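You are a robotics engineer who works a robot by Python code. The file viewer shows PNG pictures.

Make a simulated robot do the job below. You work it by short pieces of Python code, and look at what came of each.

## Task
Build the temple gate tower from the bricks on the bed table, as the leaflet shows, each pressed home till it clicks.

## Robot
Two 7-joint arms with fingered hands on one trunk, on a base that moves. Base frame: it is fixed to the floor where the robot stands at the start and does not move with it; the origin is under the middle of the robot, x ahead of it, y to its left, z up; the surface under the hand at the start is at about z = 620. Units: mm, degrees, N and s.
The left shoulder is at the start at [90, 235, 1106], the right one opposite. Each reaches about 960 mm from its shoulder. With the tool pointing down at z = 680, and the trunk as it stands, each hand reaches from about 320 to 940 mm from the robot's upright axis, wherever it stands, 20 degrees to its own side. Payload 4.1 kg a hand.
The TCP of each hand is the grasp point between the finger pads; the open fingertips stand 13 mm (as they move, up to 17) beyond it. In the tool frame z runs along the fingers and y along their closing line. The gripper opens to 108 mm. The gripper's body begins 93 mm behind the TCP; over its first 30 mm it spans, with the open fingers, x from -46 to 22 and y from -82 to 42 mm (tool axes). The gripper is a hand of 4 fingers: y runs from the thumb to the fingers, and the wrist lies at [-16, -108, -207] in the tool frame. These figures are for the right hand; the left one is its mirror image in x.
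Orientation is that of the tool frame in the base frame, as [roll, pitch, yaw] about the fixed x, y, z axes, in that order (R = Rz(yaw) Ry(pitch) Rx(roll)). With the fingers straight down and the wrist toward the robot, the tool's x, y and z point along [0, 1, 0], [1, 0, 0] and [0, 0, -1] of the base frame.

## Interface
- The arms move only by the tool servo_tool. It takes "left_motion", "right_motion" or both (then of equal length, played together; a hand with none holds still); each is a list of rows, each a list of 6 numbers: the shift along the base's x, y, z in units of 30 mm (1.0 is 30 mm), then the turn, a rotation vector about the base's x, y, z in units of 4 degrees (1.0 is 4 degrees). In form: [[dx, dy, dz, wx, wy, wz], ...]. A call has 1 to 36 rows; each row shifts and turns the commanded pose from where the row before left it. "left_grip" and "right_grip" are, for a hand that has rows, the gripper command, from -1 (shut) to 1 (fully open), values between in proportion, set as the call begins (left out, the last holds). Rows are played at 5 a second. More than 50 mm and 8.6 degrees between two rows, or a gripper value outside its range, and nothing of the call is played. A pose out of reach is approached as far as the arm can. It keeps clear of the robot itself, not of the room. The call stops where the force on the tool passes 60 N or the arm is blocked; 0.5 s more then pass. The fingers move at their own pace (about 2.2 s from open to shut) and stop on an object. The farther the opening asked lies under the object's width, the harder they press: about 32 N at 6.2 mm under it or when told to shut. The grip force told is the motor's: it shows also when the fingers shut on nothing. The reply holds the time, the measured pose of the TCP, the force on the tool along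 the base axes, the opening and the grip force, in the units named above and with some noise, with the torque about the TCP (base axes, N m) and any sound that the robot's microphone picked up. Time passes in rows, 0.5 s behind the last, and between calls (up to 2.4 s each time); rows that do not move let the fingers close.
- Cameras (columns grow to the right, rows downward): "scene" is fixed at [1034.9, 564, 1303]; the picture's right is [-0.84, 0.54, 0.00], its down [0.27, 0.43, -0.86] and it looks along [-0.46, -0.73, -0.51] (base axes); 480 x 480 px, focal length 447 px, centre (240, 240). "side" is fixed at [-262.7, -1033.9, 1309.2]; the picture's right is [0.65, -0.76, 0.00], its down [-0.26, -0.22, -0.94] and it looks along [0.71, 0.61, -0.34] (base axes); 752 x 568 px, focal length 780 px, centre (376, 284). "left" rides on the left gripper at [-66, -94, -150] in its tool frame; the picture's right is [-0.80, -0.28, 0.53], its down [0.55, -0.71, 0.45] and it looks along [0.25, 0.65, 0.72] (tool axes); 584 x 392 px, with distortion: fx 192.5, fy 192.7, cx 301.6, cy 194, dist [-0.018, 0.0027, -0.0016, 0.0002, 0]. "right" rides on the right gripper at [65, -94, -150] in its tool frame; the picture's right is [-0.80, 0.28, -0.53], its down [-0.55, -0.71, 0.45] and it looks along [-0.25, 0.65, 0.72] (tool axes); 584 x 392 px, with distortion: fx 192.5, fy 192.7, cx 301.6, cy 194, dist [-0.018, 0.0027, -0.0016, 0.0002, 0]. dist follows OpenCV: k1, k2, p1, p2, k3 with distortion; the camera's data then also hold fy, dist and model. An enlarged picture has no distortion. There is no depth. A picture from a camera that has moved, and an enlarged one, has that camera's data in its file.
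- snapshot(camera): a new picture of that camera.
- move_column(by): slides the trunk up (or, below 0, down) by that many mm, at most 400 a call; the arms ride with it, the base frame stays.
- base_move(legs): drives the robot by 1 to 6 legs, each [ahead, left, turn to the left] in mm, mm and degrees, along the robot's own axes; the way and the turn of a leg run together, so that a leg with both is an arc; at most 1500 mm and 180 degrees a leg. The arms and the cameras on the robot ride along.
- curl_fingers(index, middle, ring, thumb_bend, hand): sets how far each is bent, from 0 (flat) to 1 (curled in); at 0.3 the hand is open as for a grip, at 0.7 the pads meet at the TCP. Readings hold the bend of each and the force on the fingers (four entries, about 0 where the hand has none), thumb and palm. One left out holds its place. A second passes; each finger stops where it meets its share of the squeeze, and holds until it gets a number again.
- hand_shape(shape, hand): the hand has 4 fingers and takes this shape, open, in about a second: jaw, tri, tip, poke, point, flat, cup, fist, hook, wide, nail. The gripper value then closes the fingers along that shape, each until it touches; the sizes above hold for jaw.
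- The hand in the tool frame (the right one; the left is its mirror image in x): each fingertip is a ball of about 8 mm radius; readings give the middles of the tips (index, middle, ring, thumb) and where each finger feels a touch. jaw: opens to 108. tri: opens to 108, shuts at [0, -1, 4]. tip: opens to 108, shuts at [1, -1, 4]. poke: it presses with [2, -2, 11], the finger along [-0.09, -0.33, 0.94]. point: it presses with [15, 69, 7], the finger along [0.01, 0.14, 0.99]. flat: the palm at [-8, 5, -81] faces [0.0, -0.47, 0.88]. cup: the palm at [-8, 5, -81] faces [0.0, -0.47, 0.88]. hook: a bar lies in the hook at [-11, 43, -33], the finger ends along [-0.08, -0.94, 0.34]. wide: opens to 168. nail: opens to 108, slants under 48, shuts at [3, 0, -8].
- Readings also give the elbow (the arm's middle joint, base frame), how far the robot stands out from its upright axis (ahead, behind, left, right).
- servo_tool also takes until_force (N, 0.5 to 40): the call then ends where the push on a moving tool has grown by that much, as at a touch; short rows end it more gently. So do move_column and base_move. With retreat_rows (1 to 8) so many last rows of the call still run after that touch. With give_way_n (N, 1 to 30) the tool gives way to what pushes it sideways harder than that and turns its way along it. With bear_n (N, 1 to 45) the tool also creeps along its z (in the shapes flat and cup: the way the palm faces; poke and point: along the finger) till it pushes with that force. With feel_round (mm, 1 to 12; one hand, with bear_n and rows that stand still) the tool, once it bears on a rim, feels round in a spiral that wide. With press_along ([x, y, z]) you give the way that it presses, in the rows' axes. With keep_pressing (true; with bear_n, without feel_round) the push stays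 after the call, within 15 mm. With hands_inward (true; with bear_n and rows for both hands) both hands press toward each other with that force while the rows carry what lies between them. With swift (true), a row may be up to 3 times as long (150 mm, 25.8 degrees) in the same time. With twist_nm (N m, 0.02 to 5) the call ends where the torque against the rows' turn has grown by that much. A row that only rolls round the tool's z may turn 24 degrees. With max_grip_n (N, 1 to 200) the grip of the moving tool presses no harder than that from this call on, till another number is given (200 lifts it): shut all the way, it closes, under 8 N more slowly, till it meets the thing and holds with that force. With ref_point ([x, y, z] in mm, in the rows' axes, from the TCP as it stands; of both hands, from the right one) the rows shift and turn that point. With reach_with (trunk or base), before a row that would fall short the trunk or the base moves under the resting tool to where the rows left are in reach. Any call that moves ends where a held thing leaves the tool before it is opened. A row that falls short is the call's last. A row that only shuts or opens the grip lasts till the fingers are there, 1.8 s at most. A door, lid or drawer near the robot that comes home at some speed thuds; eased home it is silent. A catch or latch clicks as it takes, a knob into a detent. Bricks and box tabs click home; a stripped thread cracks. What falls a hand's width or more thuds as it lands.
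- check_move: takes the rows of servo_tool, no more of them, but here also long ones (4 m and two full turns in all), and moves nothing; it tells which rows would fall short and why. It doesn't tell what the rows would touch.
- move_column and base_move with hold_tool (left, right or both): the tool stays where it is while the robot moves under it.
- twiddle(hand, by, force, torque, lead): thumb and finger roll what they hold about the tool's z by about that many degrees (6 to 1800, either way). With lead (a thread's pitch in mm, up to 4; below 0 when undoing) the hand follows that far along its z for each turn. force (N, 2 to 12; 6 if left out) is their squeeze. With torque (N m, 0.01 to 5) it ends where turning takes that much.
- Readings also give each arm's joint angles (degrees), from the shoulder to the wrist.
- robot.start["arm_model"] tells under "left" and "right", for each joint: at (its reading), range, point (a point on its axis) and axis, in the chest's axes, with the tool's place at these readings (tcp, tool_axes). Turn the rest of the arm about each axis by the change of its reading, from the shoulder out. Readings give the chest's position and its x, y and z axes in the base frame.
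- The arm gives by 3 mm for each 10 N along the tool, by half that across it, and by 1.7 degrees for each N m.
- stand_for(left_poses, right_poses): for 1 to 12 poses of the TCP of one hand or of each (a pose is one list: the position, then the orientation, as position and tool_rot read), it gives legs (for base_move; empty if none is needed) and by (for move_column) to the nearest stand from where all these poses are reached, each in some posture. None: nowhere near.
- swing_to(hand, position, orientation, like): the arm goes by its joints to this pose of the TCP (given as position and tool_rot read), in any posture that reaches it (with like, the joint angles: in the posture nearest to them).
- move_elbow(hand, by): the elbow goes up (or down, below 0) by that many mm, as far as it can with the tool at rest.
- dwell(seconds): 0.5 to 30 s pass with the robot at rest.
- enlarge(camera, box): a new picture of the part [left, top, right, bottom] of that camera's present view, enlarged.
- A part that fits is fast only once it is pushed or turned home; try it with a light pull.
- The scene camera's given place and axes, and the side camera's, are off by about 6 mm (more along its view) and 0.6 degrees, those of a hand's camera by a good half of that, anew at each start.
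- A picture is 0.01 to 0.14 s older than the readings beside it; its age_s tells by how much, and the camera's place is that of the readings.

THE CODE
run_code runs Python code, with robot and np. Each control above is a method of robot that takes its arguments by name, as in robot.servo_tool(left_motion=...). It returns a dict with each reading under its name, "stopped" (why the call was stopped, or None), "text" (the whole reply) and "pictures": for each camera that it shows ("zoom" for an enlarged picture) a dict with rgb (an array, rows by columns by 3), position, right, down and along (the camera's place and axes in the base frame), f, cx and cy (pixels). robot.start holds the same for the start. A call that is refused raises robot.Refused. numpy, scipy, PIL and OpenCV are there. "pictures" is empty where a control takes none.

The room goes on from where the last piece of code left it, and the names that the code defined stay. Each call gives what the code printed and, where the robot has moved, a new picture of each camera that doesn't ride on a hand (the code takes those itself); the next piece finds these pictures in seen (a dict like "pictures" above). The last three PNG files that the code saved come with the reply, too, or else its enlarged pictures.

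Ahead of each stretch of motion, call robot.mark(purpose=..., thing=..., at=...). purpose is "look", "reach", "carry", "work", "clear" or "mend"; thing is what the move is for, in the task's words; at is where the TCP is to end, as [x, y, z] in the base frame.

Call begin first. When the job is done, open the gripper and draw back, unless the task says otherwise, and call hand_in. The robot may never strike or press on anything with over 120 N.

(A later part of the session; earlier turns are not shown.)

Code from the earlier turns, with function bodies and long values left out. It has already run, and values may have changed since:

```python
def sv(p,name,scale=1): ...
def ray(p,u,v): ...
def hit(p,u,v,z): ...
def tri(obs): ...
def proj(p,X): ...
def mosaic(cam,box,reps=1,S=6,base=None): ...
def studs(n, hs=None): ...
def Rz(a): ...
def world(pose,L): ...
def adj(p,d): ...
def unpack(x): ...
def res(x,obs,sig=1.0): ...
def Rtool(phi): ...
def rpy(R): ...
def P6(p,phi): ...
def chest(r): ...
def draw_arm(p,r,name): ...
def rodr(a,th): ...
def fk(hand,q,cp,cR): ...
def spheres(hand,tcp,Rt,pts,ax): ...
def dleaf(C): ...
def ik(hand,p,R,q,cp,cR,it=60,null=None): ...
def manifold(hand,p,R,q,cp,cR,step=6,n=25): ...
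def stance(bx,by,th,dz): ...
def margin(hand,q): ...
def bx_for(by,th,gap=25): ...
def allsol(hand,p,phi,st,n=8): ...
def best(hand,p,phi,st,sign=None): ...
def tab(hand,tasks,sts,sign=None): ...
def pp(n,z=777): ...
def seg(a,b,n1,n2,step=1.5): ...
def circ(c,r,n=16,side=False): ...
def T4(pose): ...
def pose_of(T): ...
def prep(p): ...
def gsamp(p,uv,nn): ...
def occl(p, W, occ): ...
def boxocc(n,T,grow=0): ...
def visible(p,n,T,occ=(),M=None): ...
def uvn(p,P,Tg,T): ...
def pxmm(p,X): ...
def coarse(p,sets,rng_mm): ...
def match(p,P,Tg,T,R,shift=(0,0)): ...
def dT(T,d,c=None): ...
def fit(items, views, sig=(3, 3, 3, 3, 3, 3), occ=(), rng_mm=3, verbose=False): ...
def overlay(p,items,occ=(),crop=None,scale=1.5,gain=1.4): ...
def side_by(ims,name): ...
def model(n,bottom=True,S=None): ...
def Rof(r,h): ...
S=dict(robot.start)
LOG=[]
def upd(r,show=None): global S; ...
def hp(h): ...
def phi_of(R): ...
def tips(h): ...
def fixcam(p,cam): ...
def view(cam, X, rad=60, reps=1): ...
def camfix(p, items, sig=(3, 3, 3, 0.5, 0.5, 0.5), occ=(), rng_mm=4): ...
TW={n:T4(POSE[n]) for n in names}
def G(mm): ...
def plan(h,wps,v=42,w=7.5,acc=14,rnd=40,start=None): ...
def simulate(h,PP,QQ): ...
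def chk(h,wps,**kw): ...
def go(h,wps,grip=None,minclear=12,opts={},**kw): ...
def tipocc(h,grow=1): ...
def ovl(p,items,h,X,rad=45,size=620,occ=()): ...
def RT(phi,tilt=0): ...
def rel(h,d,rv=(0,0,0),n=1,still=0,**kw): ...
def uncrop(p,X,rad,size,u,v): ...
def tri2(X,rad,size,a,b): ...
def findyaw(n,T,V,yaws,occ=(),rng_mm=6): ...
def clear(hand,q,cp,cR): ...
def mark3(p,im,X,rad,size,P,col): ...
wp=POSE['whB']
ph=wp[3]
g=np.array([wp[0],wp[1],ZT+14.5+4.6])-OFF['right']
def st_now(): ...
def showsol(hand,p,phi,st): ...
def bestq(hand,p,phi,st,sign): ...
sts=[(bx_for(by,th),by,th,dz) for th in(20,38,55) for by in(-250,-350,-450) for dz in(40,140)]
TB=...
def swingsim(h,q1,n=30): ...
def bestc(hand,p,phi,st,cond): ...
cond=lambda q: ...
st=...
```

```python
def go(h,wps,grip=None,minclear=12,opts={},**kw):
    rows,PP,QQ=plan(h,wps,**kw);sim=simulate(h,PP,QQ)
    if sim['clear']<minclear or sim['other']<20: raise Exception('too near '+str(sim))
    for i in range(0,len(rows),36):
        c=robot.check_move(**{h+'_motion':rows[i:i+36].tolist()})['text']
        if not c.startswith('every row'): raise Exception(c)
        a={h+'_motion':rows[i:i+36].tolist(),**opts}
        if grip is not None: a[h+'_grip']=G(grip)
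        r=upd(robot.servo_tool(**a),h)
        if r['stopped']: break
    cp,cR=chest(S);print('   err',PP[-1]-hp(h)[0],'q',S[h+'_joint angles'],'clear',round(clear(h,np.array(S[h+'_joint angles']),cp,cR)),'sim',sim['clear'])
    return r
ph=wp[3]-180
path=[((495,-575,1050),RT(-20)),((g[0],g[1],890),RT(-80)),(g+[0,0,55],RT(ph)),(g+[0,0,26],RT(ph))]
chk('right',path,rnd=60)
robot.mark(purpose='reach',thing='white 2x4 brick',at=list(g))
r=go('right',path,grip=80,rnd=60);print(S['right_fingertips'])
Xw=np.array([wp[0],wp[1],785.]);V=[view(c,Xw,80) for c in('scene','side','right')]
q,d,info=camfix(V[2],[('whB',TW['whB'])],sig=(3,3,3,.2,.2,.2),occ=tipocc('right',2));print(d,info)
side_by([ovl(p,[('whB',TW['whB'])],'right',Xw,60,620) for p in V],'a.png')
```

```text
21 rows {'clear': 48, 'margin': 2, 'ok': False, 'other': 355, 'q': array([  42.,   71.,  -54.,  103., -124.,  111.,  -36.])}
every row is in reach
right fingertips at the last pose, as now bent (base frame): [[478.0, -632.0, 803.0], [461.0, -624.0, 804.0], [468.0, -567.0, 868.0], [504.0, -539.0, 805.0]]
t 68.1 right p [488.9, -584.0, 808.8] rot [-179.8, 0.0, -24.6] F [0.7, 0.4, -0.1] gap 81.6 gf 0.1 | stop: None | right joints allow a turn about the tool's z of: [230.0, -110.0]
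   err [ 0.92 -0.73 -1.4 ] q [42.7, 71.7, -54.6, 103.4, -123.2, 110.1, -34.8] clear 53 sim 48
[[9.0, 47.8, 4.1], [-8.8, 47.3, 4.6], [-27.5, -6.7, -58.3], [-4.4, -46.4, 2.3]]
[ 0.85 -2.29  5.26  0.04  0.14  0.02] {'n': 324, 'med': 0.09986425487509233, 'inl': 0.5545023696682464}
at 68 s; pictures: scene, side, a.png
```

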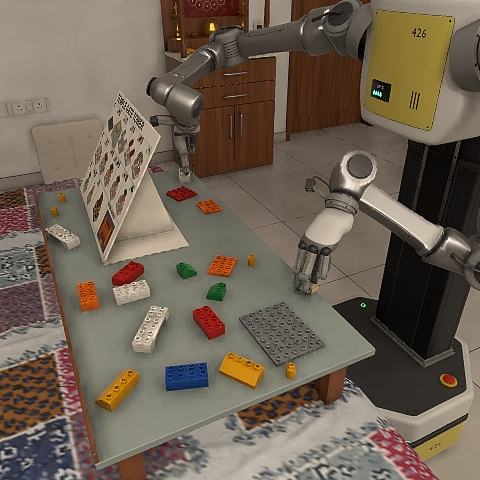

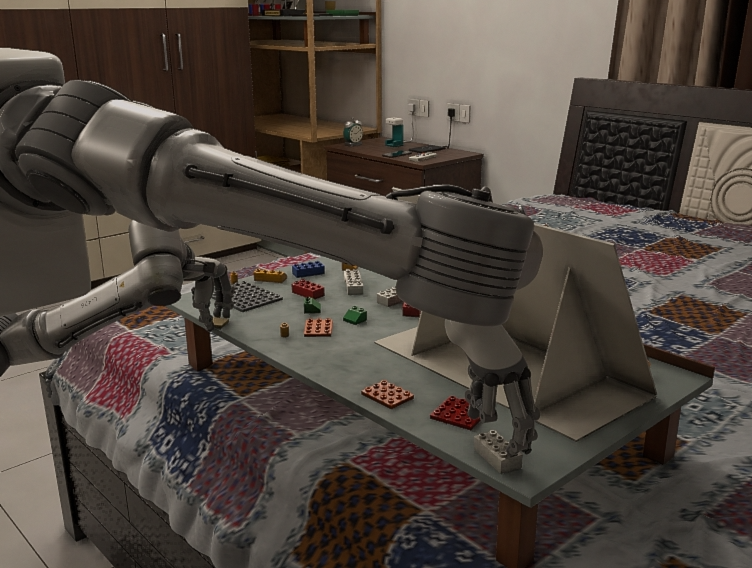

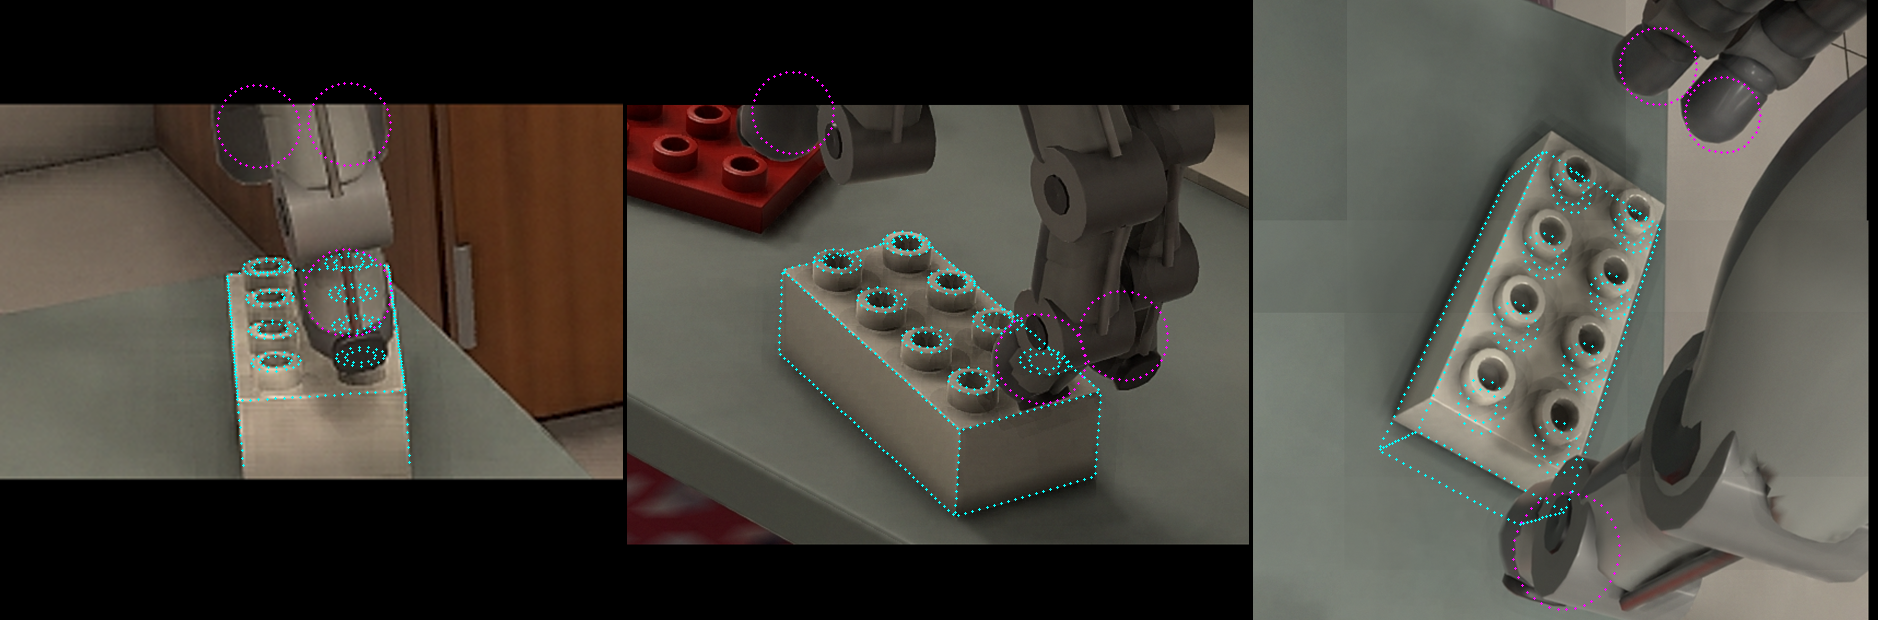

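```python
g=np.array([wp[0],wp[1],781.6])-[0,1,0]+Rtool(ph)@[1,0,0]
r=go('right',[(g,RT(ph))],v=12,acc=6)
def fr(h,r): print('   tips',S[h+'_fingertips'],'ff',S[h+'_finger forces'],'touch',r.get(h+'_touch'),'M',S[h+'_moment'],'bend',S[h+'_bend'])
r=upd(robot.servo_tool(right_motion=[[0]*6]*6,right_grip=-1,max_grip_n=4),'right');fr('right',r)
Xw=np.array([wp[0],wp[1],775.]);V1=[view(c,Xw,80) for c in('side','right')]
r=upd(robot.servo_tool(right_motion=[[0]*6]*3,right_grip=-1,max_grip_n=25),'right');fr('right',r)
V2=[view(c,Xw,80) for c in('side','right')]
side_by([ovl(p,[],'right',Xw,55,900) for p in (V1[0],V2[0])],'a.png')
side_by([ovl(p,[],'right',Xw,55,900) for p in (V1[1],V2[1])],'b.png')
```

```text
t 69.4 right p [491.8, -584.4, 780.8] rot [-179.9, 0.0, -24.6] F [0.2, -0.1, -0.5] gap 81.6 gf 0.0 | stop: None | right joints allow a turn about the tool's z of: [230.0, -110.0]
   err [-0.07 -0.75  0.8 ] q [47.1, 71.3, -64.2, 100.6, -121.8, 104.2, -32.2] clear 46 sim 46
t 71.7 right p [491.6, -584.4, 781.3] rot [-179.9, 0.0, -24.6] F [0.3, -0.6, 4.7] gap 54.9 gf 2.0 | stop: None | right joints allow a turn about the tool's z of: [230.0, -110.0]
   tips [[10.4, 26.9, 4.8], [-9.1, 34.4, 4.7], [-27.5, -6.7, -58.3], [-6.0, -43.7, 2.6]] ff [0.0, 0.0, 0.0, 0.0, 0.0, 0.1] touch None M [-0.1, -0.02, 0.04] bend [0.56, 0.5, 0.95, 0.46]
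t 72.9 right p [491.6, -585.7, 783.3] rot [179.8, 0.1, -24.6] F [-0.7, -1.0, 5.7] gap 42.6 gf 25.3 | stop: None | right joints allow a turn about the tool's z of: [230.0, -110.0]
   tips [[11.8, 26.4, 4.1], [-8.8, 29.3, 4.1], [-26.4, -6.0, -70.0], [-4.2, -39.8, 2.6]] ff [0.0, 0.1, 0.1, 0.0, 0.0, 0.0] touch None M [-0.2, 0.1, -0.01] bend [0.56, 0.55, 1.0, 0.55]
at 73 s; pictures: scene, side, a.png, b.png
```

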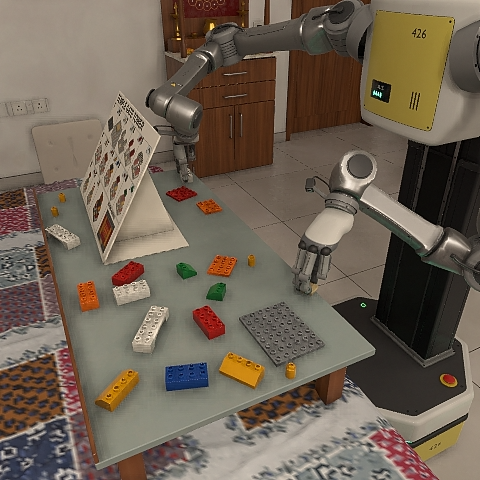

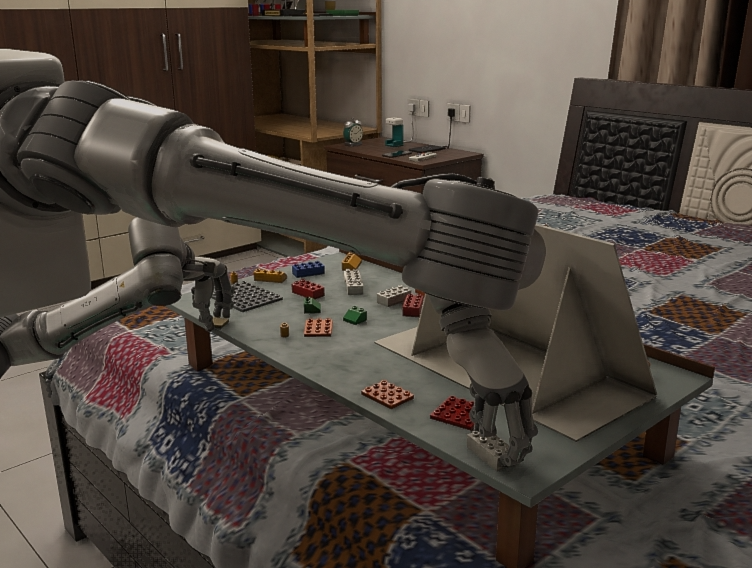

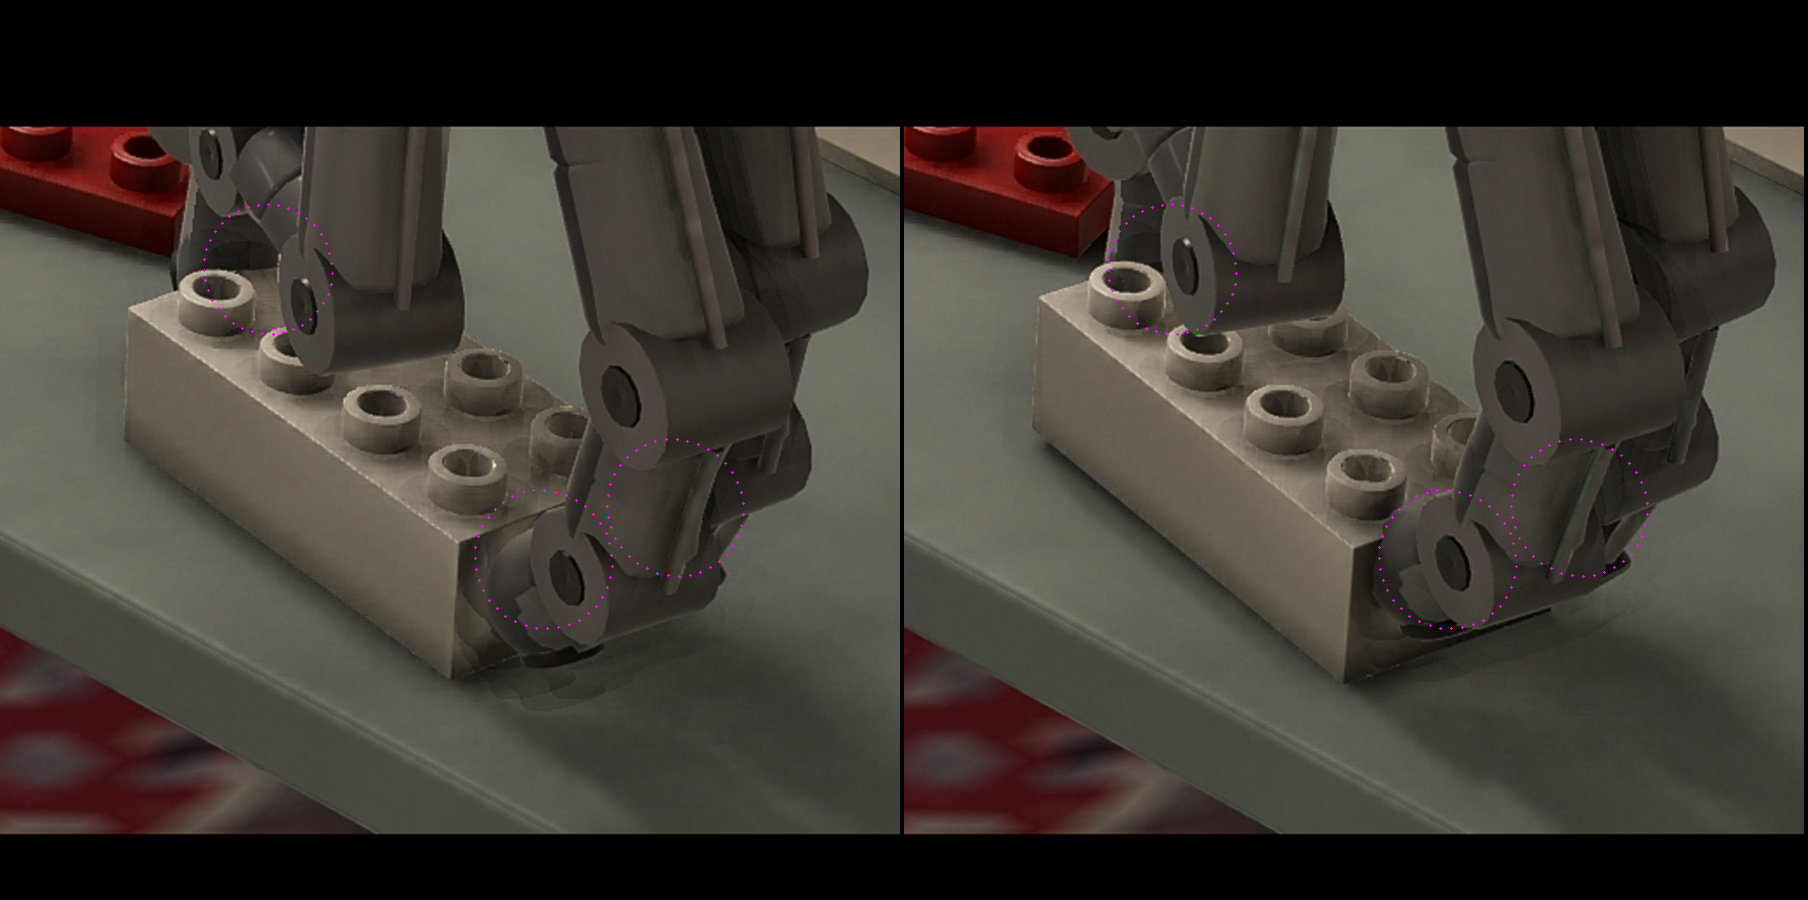

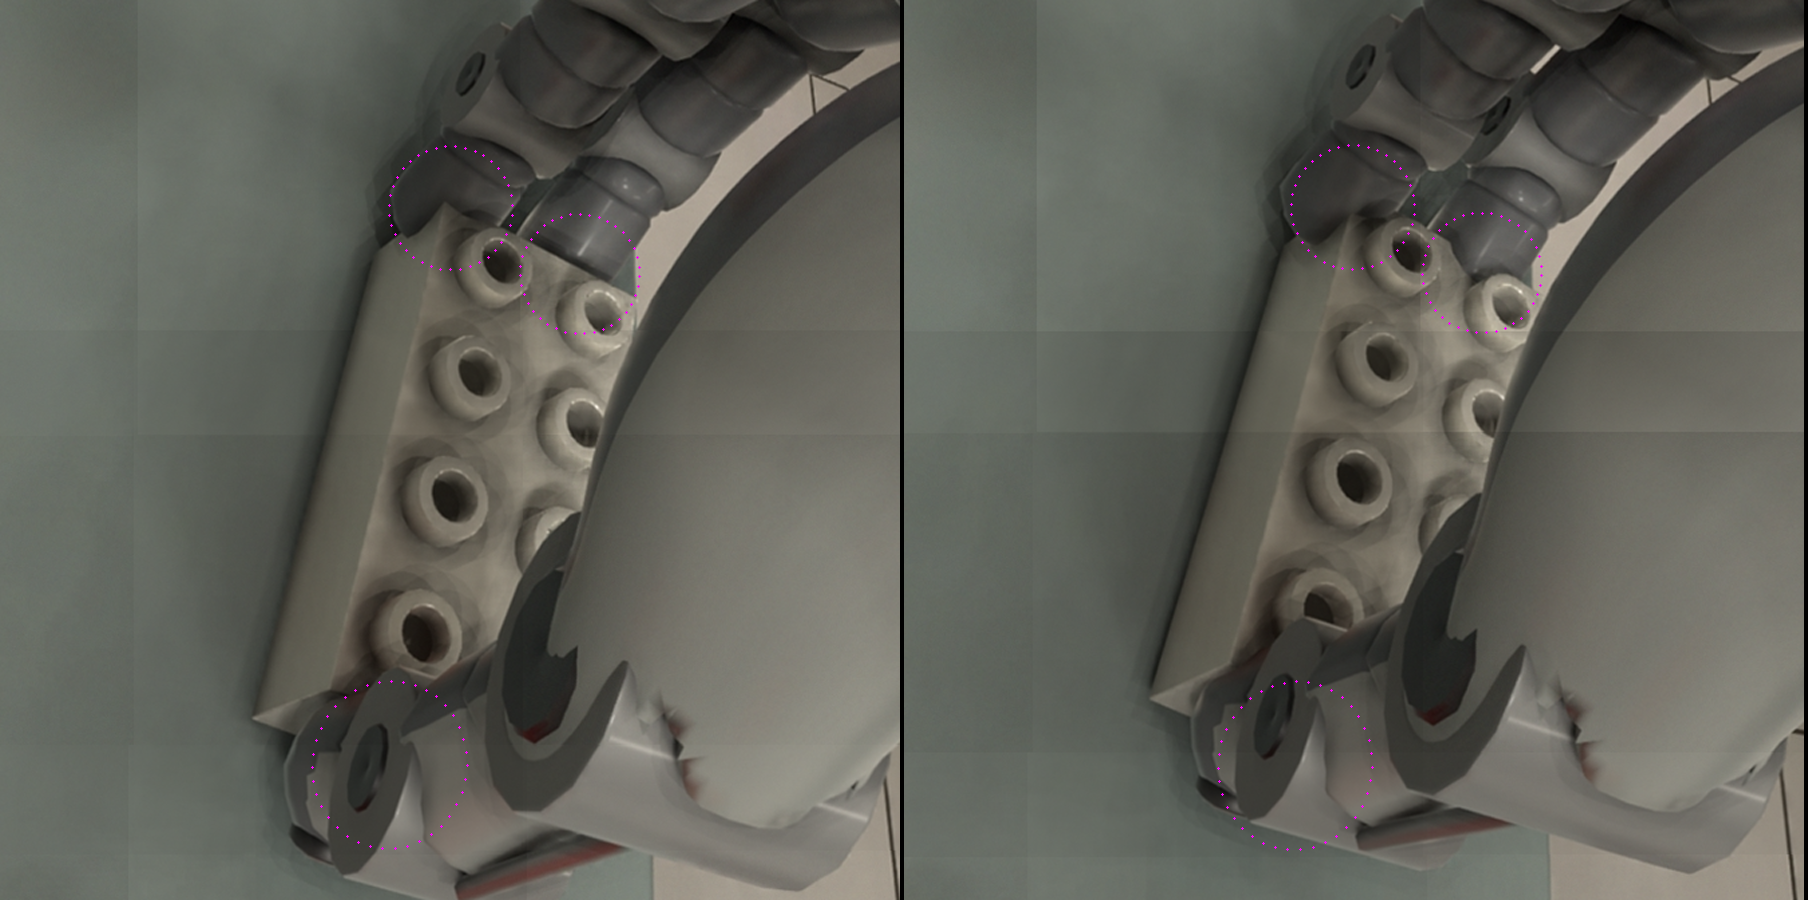

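```python
for VV,rr in((V1,LOG[-2]),(V2,LOG[-1])):
    best_=None
    for dy in(0,-3,-6):
        T0=TW['whB'].copy();T0[:3,3]+=Rtool(ph)@[0,dy,0]
        Ts,d,info=fit([('whB',T0)],VV[:1],sig=(4,4,.5,3,3,5),occ=tipocc('right',2),rng_mm=4)
        if best_ is None or info['inl']>best_[1]['inl']: best_=(Ts[0],info)
    Tb=best_[0];p=np.array(rr['right_position']);Rr=Rof(rr,'right')
    print(pose_of(Tb),Tb[:3,2],best_[1],'in tool',(Tb[:3,3]-p)@Rr)
    q,d,info=camfix(VV[1],[('whB',Tb)],sig=(3,3,3,.2,.2,.2),occ=tipocc('right',2),rng_mm=6);print('   hand cam',d,d[:3]@Rr,info)
print(LOG[-1]['text'])
Vs=view('scene',Xw,80,reps=3)
side_by([ovl(p,[('whB',Tb)],'right',Xw,55,900) for p in (Vs,V2[0])],'a.png')
```

```text
[ 490.55 -576.34  762.06   65.06] [0.01 0.   1.  ] {'n': 156, 'med': 0.09976613538893123, 'inl': 0.42160278745644597} in tool [-4.31 -6.85 19.26]
   hand cam [ 0.21 -4.2  -1.37  0.02 -0.01  0.01] [1.94 3.73 1.36] {'n': 156, 'med': 0.14295954654686194, 'inl': 0.3136645962732919}
[ 490.39 -575.16  762.06   69.35] [-0.   -0.01  1.  ] {'n': 212, 'med': 0.05172612843085832, 'inl': 0.6097560975609756} in tool [-5.45 -9.15 21.21]
   hand cam [-1.21 -4.57  2.68  0.03 -0.01  0.15] [ 0.79  4.67 -2.67] {'n': 203, 'med': 0.16891288434016508, 'inl': 0.36421725239616615}
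t: 72.9
left_position: [533.2, 40.0, 778.2]
left_tool_rot: [169.7, -0.1, 114.5]
left_ft_force: [0.5, 0.4, -0.2]
left_mean force: [-0.13, 0.07, 0.06]
left_moment: [-0.04, -0.02, 0.0]
left_finger_gap: 27.9
left_grip_force: 0.1
left_shape: tri
left_bend: [0.59, 0.6, 0.95, 0.6]
left_finger forces: [0.0, 0.0, 0.0, 0.0, 0.0, 0.0]
left_fingertips: [[-8.5, 22.1, 3.8], [9.3, 21.9, 4.1], [27.2, -8.0, -59.1], [0.3, -22.5, 3.7]]
left_joint angles: [-0.2, 11.7, -44.5, 126.7, -38.7, -102.5, 63.3]
left_elbow: [195.9, 207.3, 793.1]
right_position: [491.6, -585.7, 783.3]
right_tool_rot: [179.8, 0.1, -24.6]
right_ft_force: [-0.7, -1.0, 5.7]
right_mean force: [-0.17, -1.13, 3.42]
right_moment: [-0.2, 0.1, -0.01]
right_finger_gap: 42.6
right_grip_force: 25.3
right_shape: tri
right_bend: [0.56, 0.55, 1.0, 0.55]
right_finger forces: [0.0, 0.1, 0.1, 0.0, 0.0, 0.0]
right_fingertips: [[11.8, 26.4, 4.1], [-8.8, 29.3, 4.1], [-26.4, -6.0, -70.0], [-4.2, -39.8, 2.6]]
right_joint angles: [47.2, 71.3, -64.2, 100.5, -121.9, 104.6, -32.4]
right_elbow: [278.7, -668.4, 1113.9]
right joints allow a turn about the tool's z of: [230.0, -110.0]
trunk travel left (down, up): [-680.0, 260.0]
robot x, y, heading: [69.7, -76.5, -6.8]
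stands out: [594.0, 289.0, 374.0, 637.0]
chest position: [73.6, -79.0, 1173.2]
chest axes: [[0.9927, -0.1204, -0.0024], [0.1204, 0.9927, 0.0012], [0.0022, -0.0015, 1.0]]
at 73 s; pictures: a.png
```

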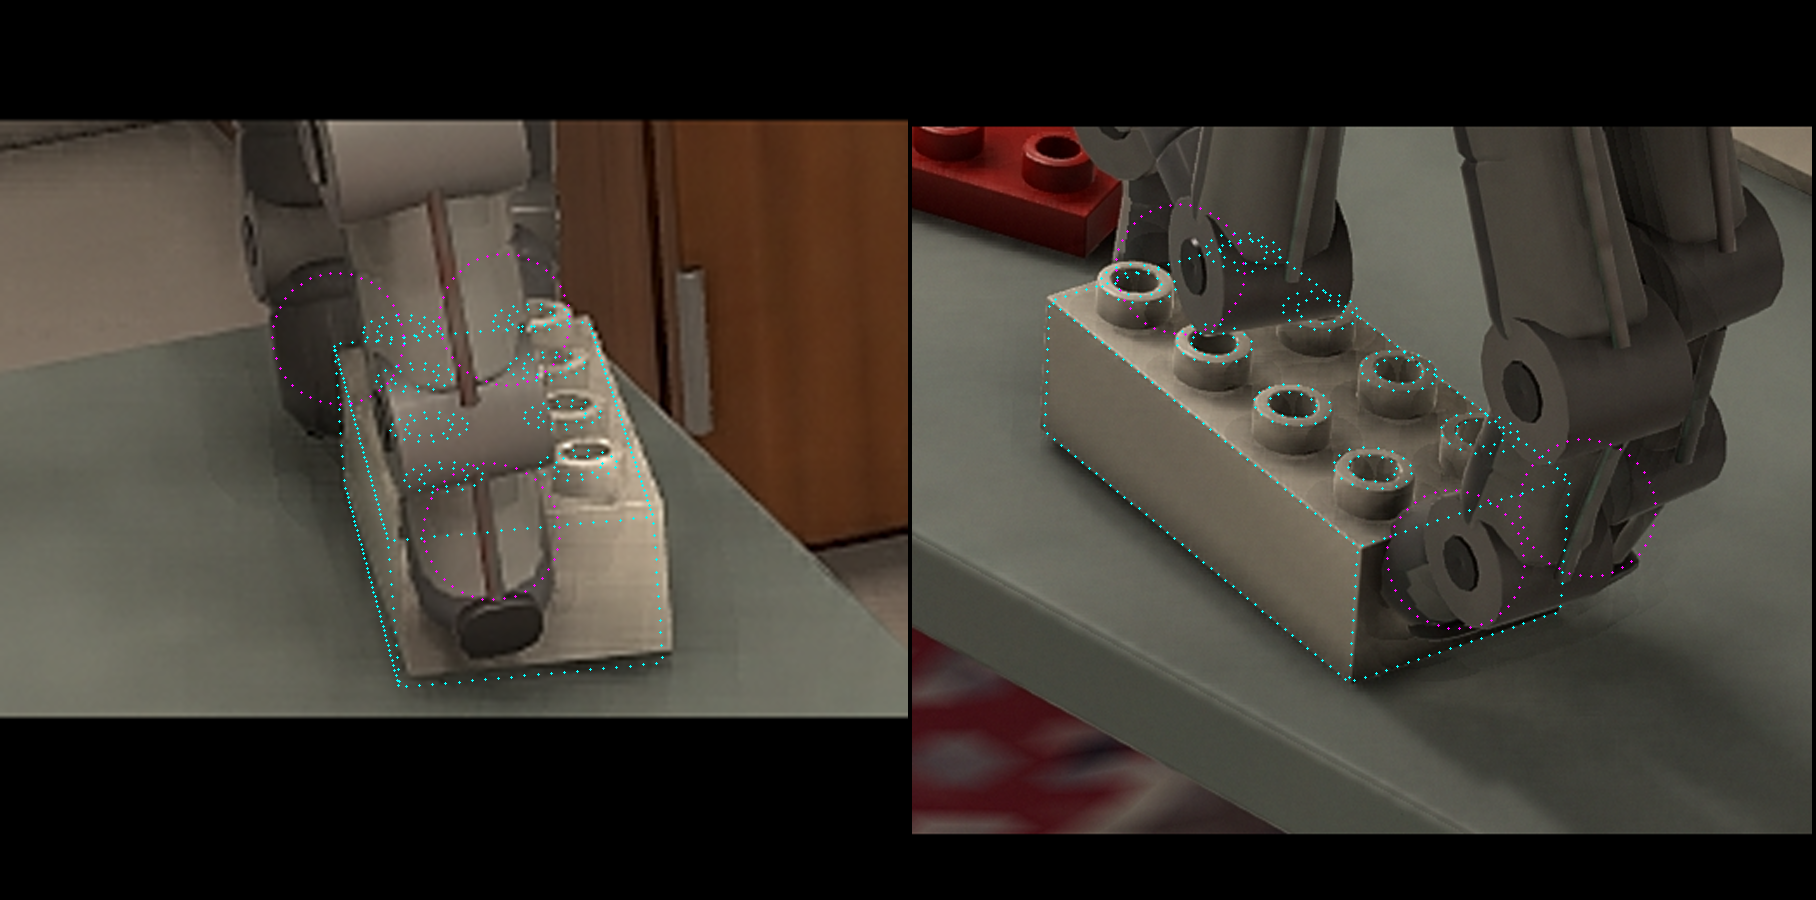

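```python
Vd=view('side',Xw,80,reps=2)
Ts,d,info=fit([('whB',Tb)],[Vs,Vd],sig=(4,4,4,5,5,5),occ=tipocc('right',2),rng_mm=3);Tb=Ts[0];p,Rr=hp('right')
print(pose_of(Tb),Tb[:3,2],info,'in tool',(Tb[:3,3]-p)@Rr)
print('tips in brick frame',(tips('right')-Tb[:3,3])@Tb[:3,:3])
Vr=view('right',Xw,80,reps=2)
q,d,info=camfix(Vr,[('whB',Tb)],sig=(4,4,4,.3,.3,.3),occ=tipocc('right',2),rng_mm=7);print('   hand cam',d,d[:3]@Rr,info)
side_by([ovl(p_,[('whB',Tb)],'right',Xw,48,900) for p_ in (Vs,q)],'a.png')
```

```text
[ 489.62 -575.12  762.81   70.39] [-0.01 -0.02  1.  ] {'n': 448, 'med': 0.03702917422041056, 'inl': 0.7615230460921844} in tool [-6.17 -8.87 20.47]
tips in brick frame [[-36.21 -14.84  17.41]
 [-37.31   5.93  17.46]
 [  1.5   20.35  90.48]
 [ 31.14  -4.67  16.99]]
   hand cam [ 0.56 -3.42  4.13  0.03  0.19  0.06] [ 1.92  2.89 -4.13] {'n': 205, 'med': 0.08477291260391068, 'inl': 0.5144694533762058}
at 73 s; pictures: a.png
```

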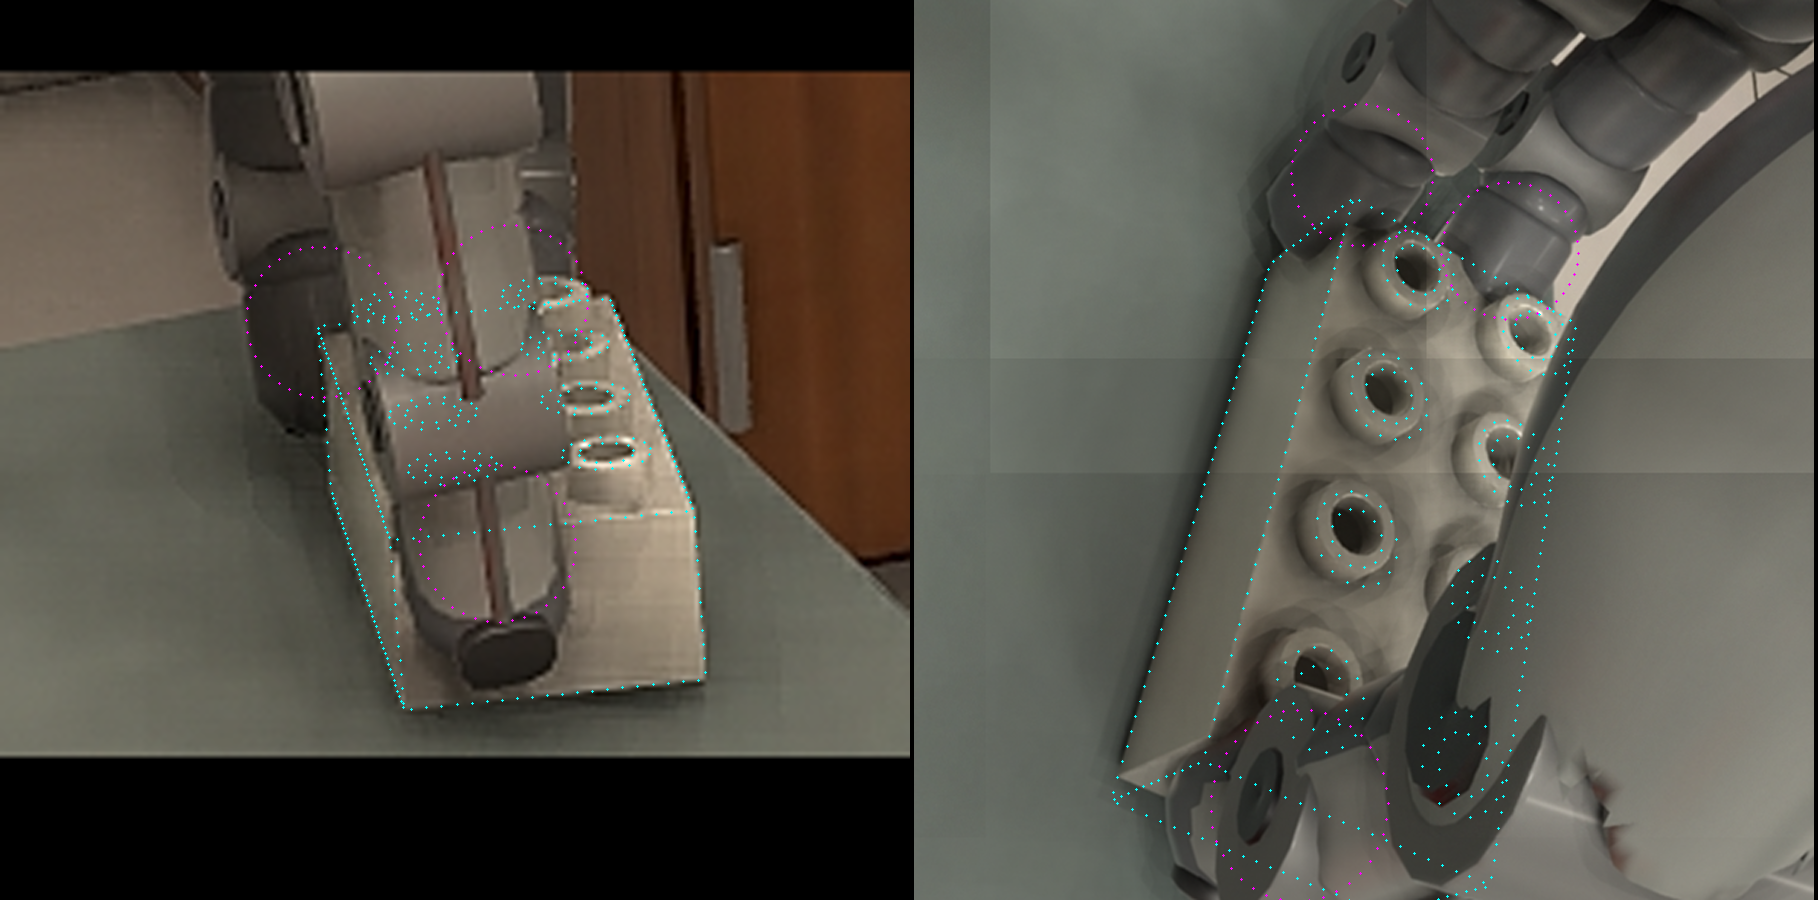

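```python
robot.mark(purpose='carry',thing='white 2x4 brick',at=[492,-585,810])
r=rel('right',[0,0,24],n=3);fr('right',r)
Xw=np.array([490,-577,797.]);V=[view(c,Xw,80,reps=2) for c in('scene','side','right')]
T0=Tb.copy();T0[2,3]+=21
Ts,d,info=fit([('whB',T0)],V[:2],sig=(4,4,4,5,5,5),occ=tipocc('right',2),rng_mm=5);Tb2=Ts[0];p,Rr=hp('right')
print(pose_of(Tb2),Tb2[:3,2],info,'in tool',(Tb2[:3,3]-p)@Rr);print('tips in brick frame',(tips('right')-Tb2[:3,3])@Tb2[:3,:3])
side_by([ovl(p_,[('whB',Tb2)],'right',Xw,52,620) for p_ in V],'a.png')
```

```text
t 74.0 right p [492.3, -585.8, 805.7] rot [-180.0, 0.2, -24.4] F [0.4, -0.4, -0.7] gap 39.8 gf 25.3 | stop: None | right joints allow a turn about the tool's z of: [230.0, -110.0]
   tips [[10.6, 25.3, 5.1], [-9.9, 27.3, 3.8], [-27.1, -5.5, -71.5], [-4.2, -39.8, 2.6]] ff [16.2, 12.2, 0.0, 0.0, 28.3, 0.1] touch [[10.8, 24.3, 5.0], [-9.3, 26.3, 6.1], None, [-4.2, -37.6, 3.8]] M [0.0, -0.04, -0.05] bend [0.56, 0.55, 1.0, 0.55]
[ 490.24 -574.11  785.16   70.29] [-0.01 -0.04  1.  ] {'n': 460, 'med': 0.07677065268965054, 'inl': 0.7735470941883767} in tool [-6.63 -9.79 20.56]
tips in brick frame [[-35.73 -14.25  16.95]
 [-36.     6.35  18.21]
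 [  1.11  21.    92.04]
 [ 30.41  -4.83  16.76]]
at 74 s; pictures: scene, side, a.png
```

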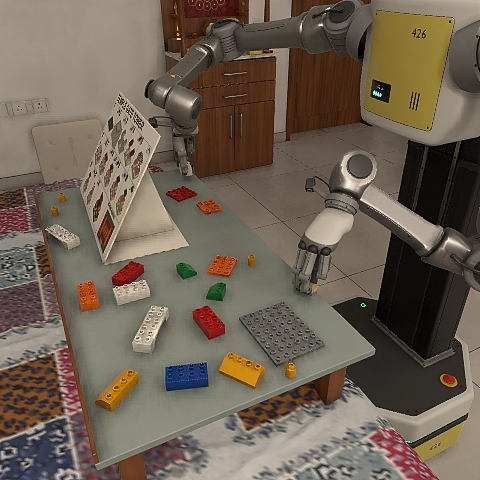

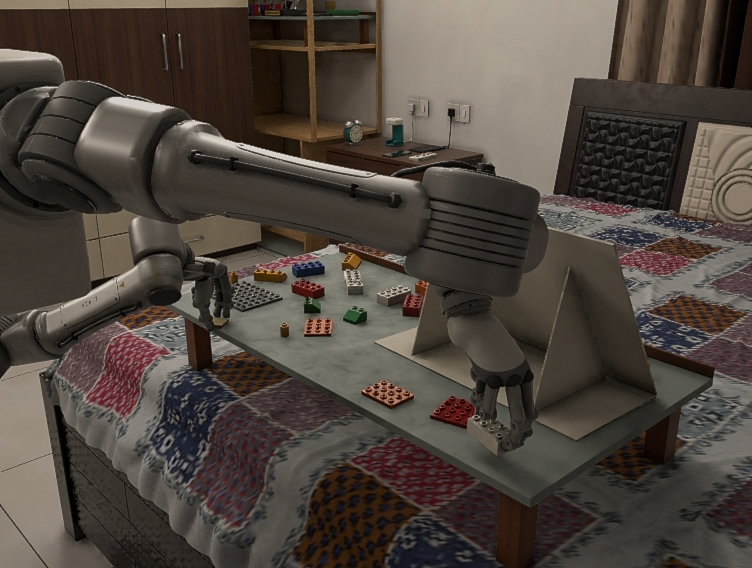

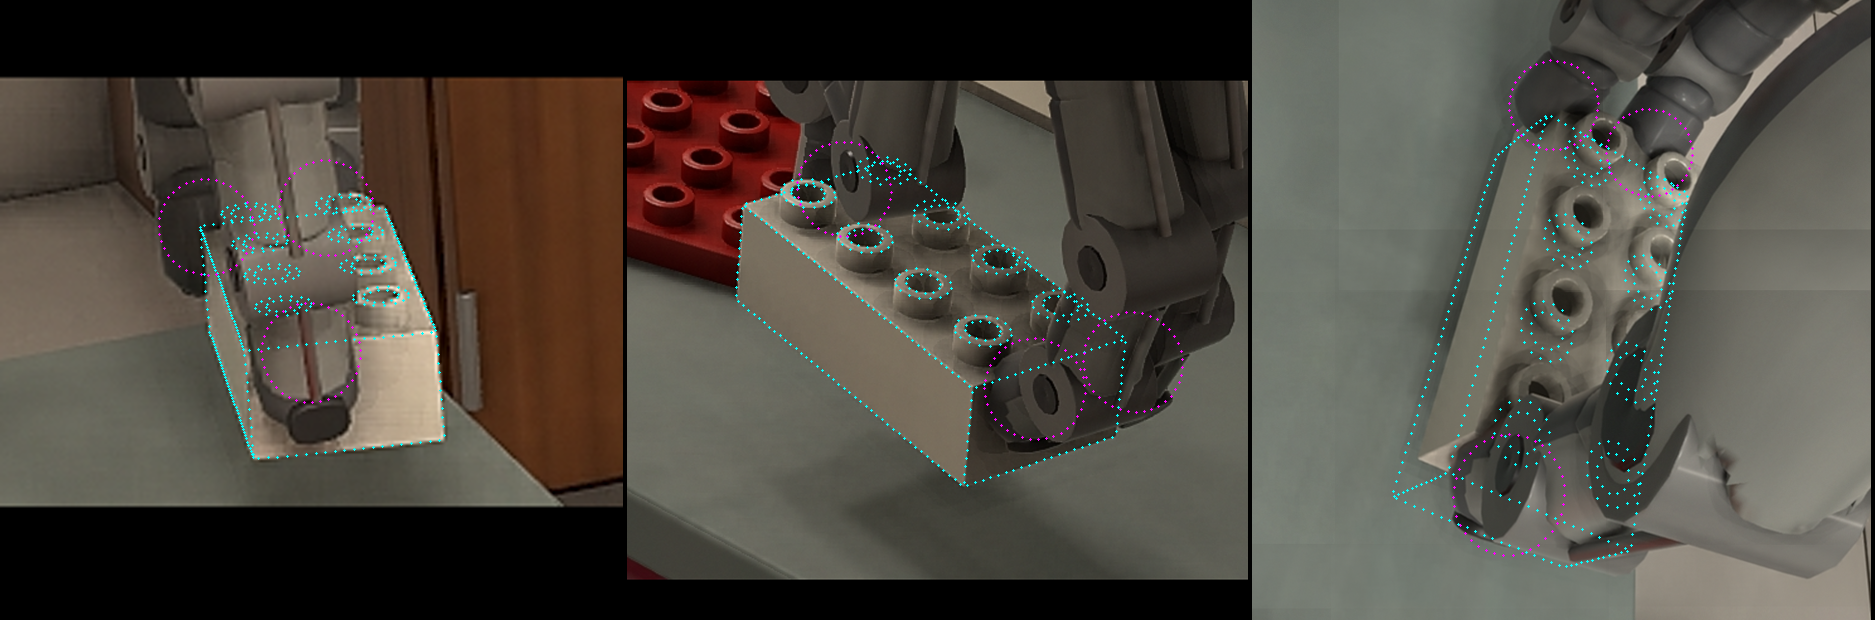

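```python
out=[]
for F in(8,3):
    r=upd(robot.servo_tool(right_motion=[[0]*6]*3,max_grip_n=F),'right');fr('right',r)
    V=[view(c,Xw,80) for c in('scene','side','right')]
    Ts,d,info=fit([('whB',Tb2)],V[:2],sig=(4,4,4,5,5,5),occ=tipocc('right',2),rng_mm=5);Tb2=Ts[0];p,Rr=hp('right')
    print(pose_of(Tb2),Tb2[:3,2],info,'in tool',(Tb2[:3,3]-p)@Rr)
    out.append(ovl(V[2],[],'right',Xw,48,900))
side_by(out,'a.png')
```

```text
t 75.1 right p [492.1, -585.9, 805.3] rot [179.9, 0.2, -24.5] F [-1.0, 0.5, -0.3] gap 45.3 gf 8.3 | stop: None | right joints allow a turn about the tool's z of: [230.0, -110.0]
   tips [[10.6, 25.3, 5.1], [-9.5, 27.3, 4.7], [-27.1, -5.5, -71.5], [-3.8, -42.1, 2.8]] ff [8.3, 4.9, 0.0, 0.1, 13.2, 0.1] touch [[10.7, 23.0, 4.8], [-10.4, 25.0, 4.1], None, [-3.8, -38.5, 3.7]] M [0.0, -0.02, 0.0] bend [0.56, 0.56, 1.0, 0.49]
[ 490.44 -573.67  784.7    70.68] [-0.01 -0.04  1.  ] {'n': 456, 'med': 0.07449654896200478, 'inl': 0.7834645669291339} in tool [ -6.51 -10.48  20.61]
t 76.2 right p [492.1, -585.9, 805.4] rot [179.9, 0.2, -24.5] F [0.0, -0.5, 0.9] gap 46.3 gf 3.3 | stop: None | right joints allow a turn about the tool's z of: [230.0, -110.0]
   tips [[10.8, 25.4, 5.9], [-9.2, 27.0, 5.1], [-27.5, -5.3, -67.9], [-3.8, -42.1, 2.8]] ff [5.0, 2.7, 0.0, 0.0, 7.6, 0.1] touch [[9.9, 23.1, 6.2], [-9.4, 24.6, 4.3], None, [-4.1, -39.4, 2.9]] M [0.01, 0.02, -0.01] bend [0.56, 0.55, 1.0, 0.47]
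[ 490.66 -573.48  784.52   70.87] [-0.02 -0.04  1.  ] {'n': 452, 'med': 0.07173713211879708, 'inl': 0.7549019607843137} in tool [ -6.38 -10.74  20.89]
at 76 s; pictures: scene, side, a.png
```

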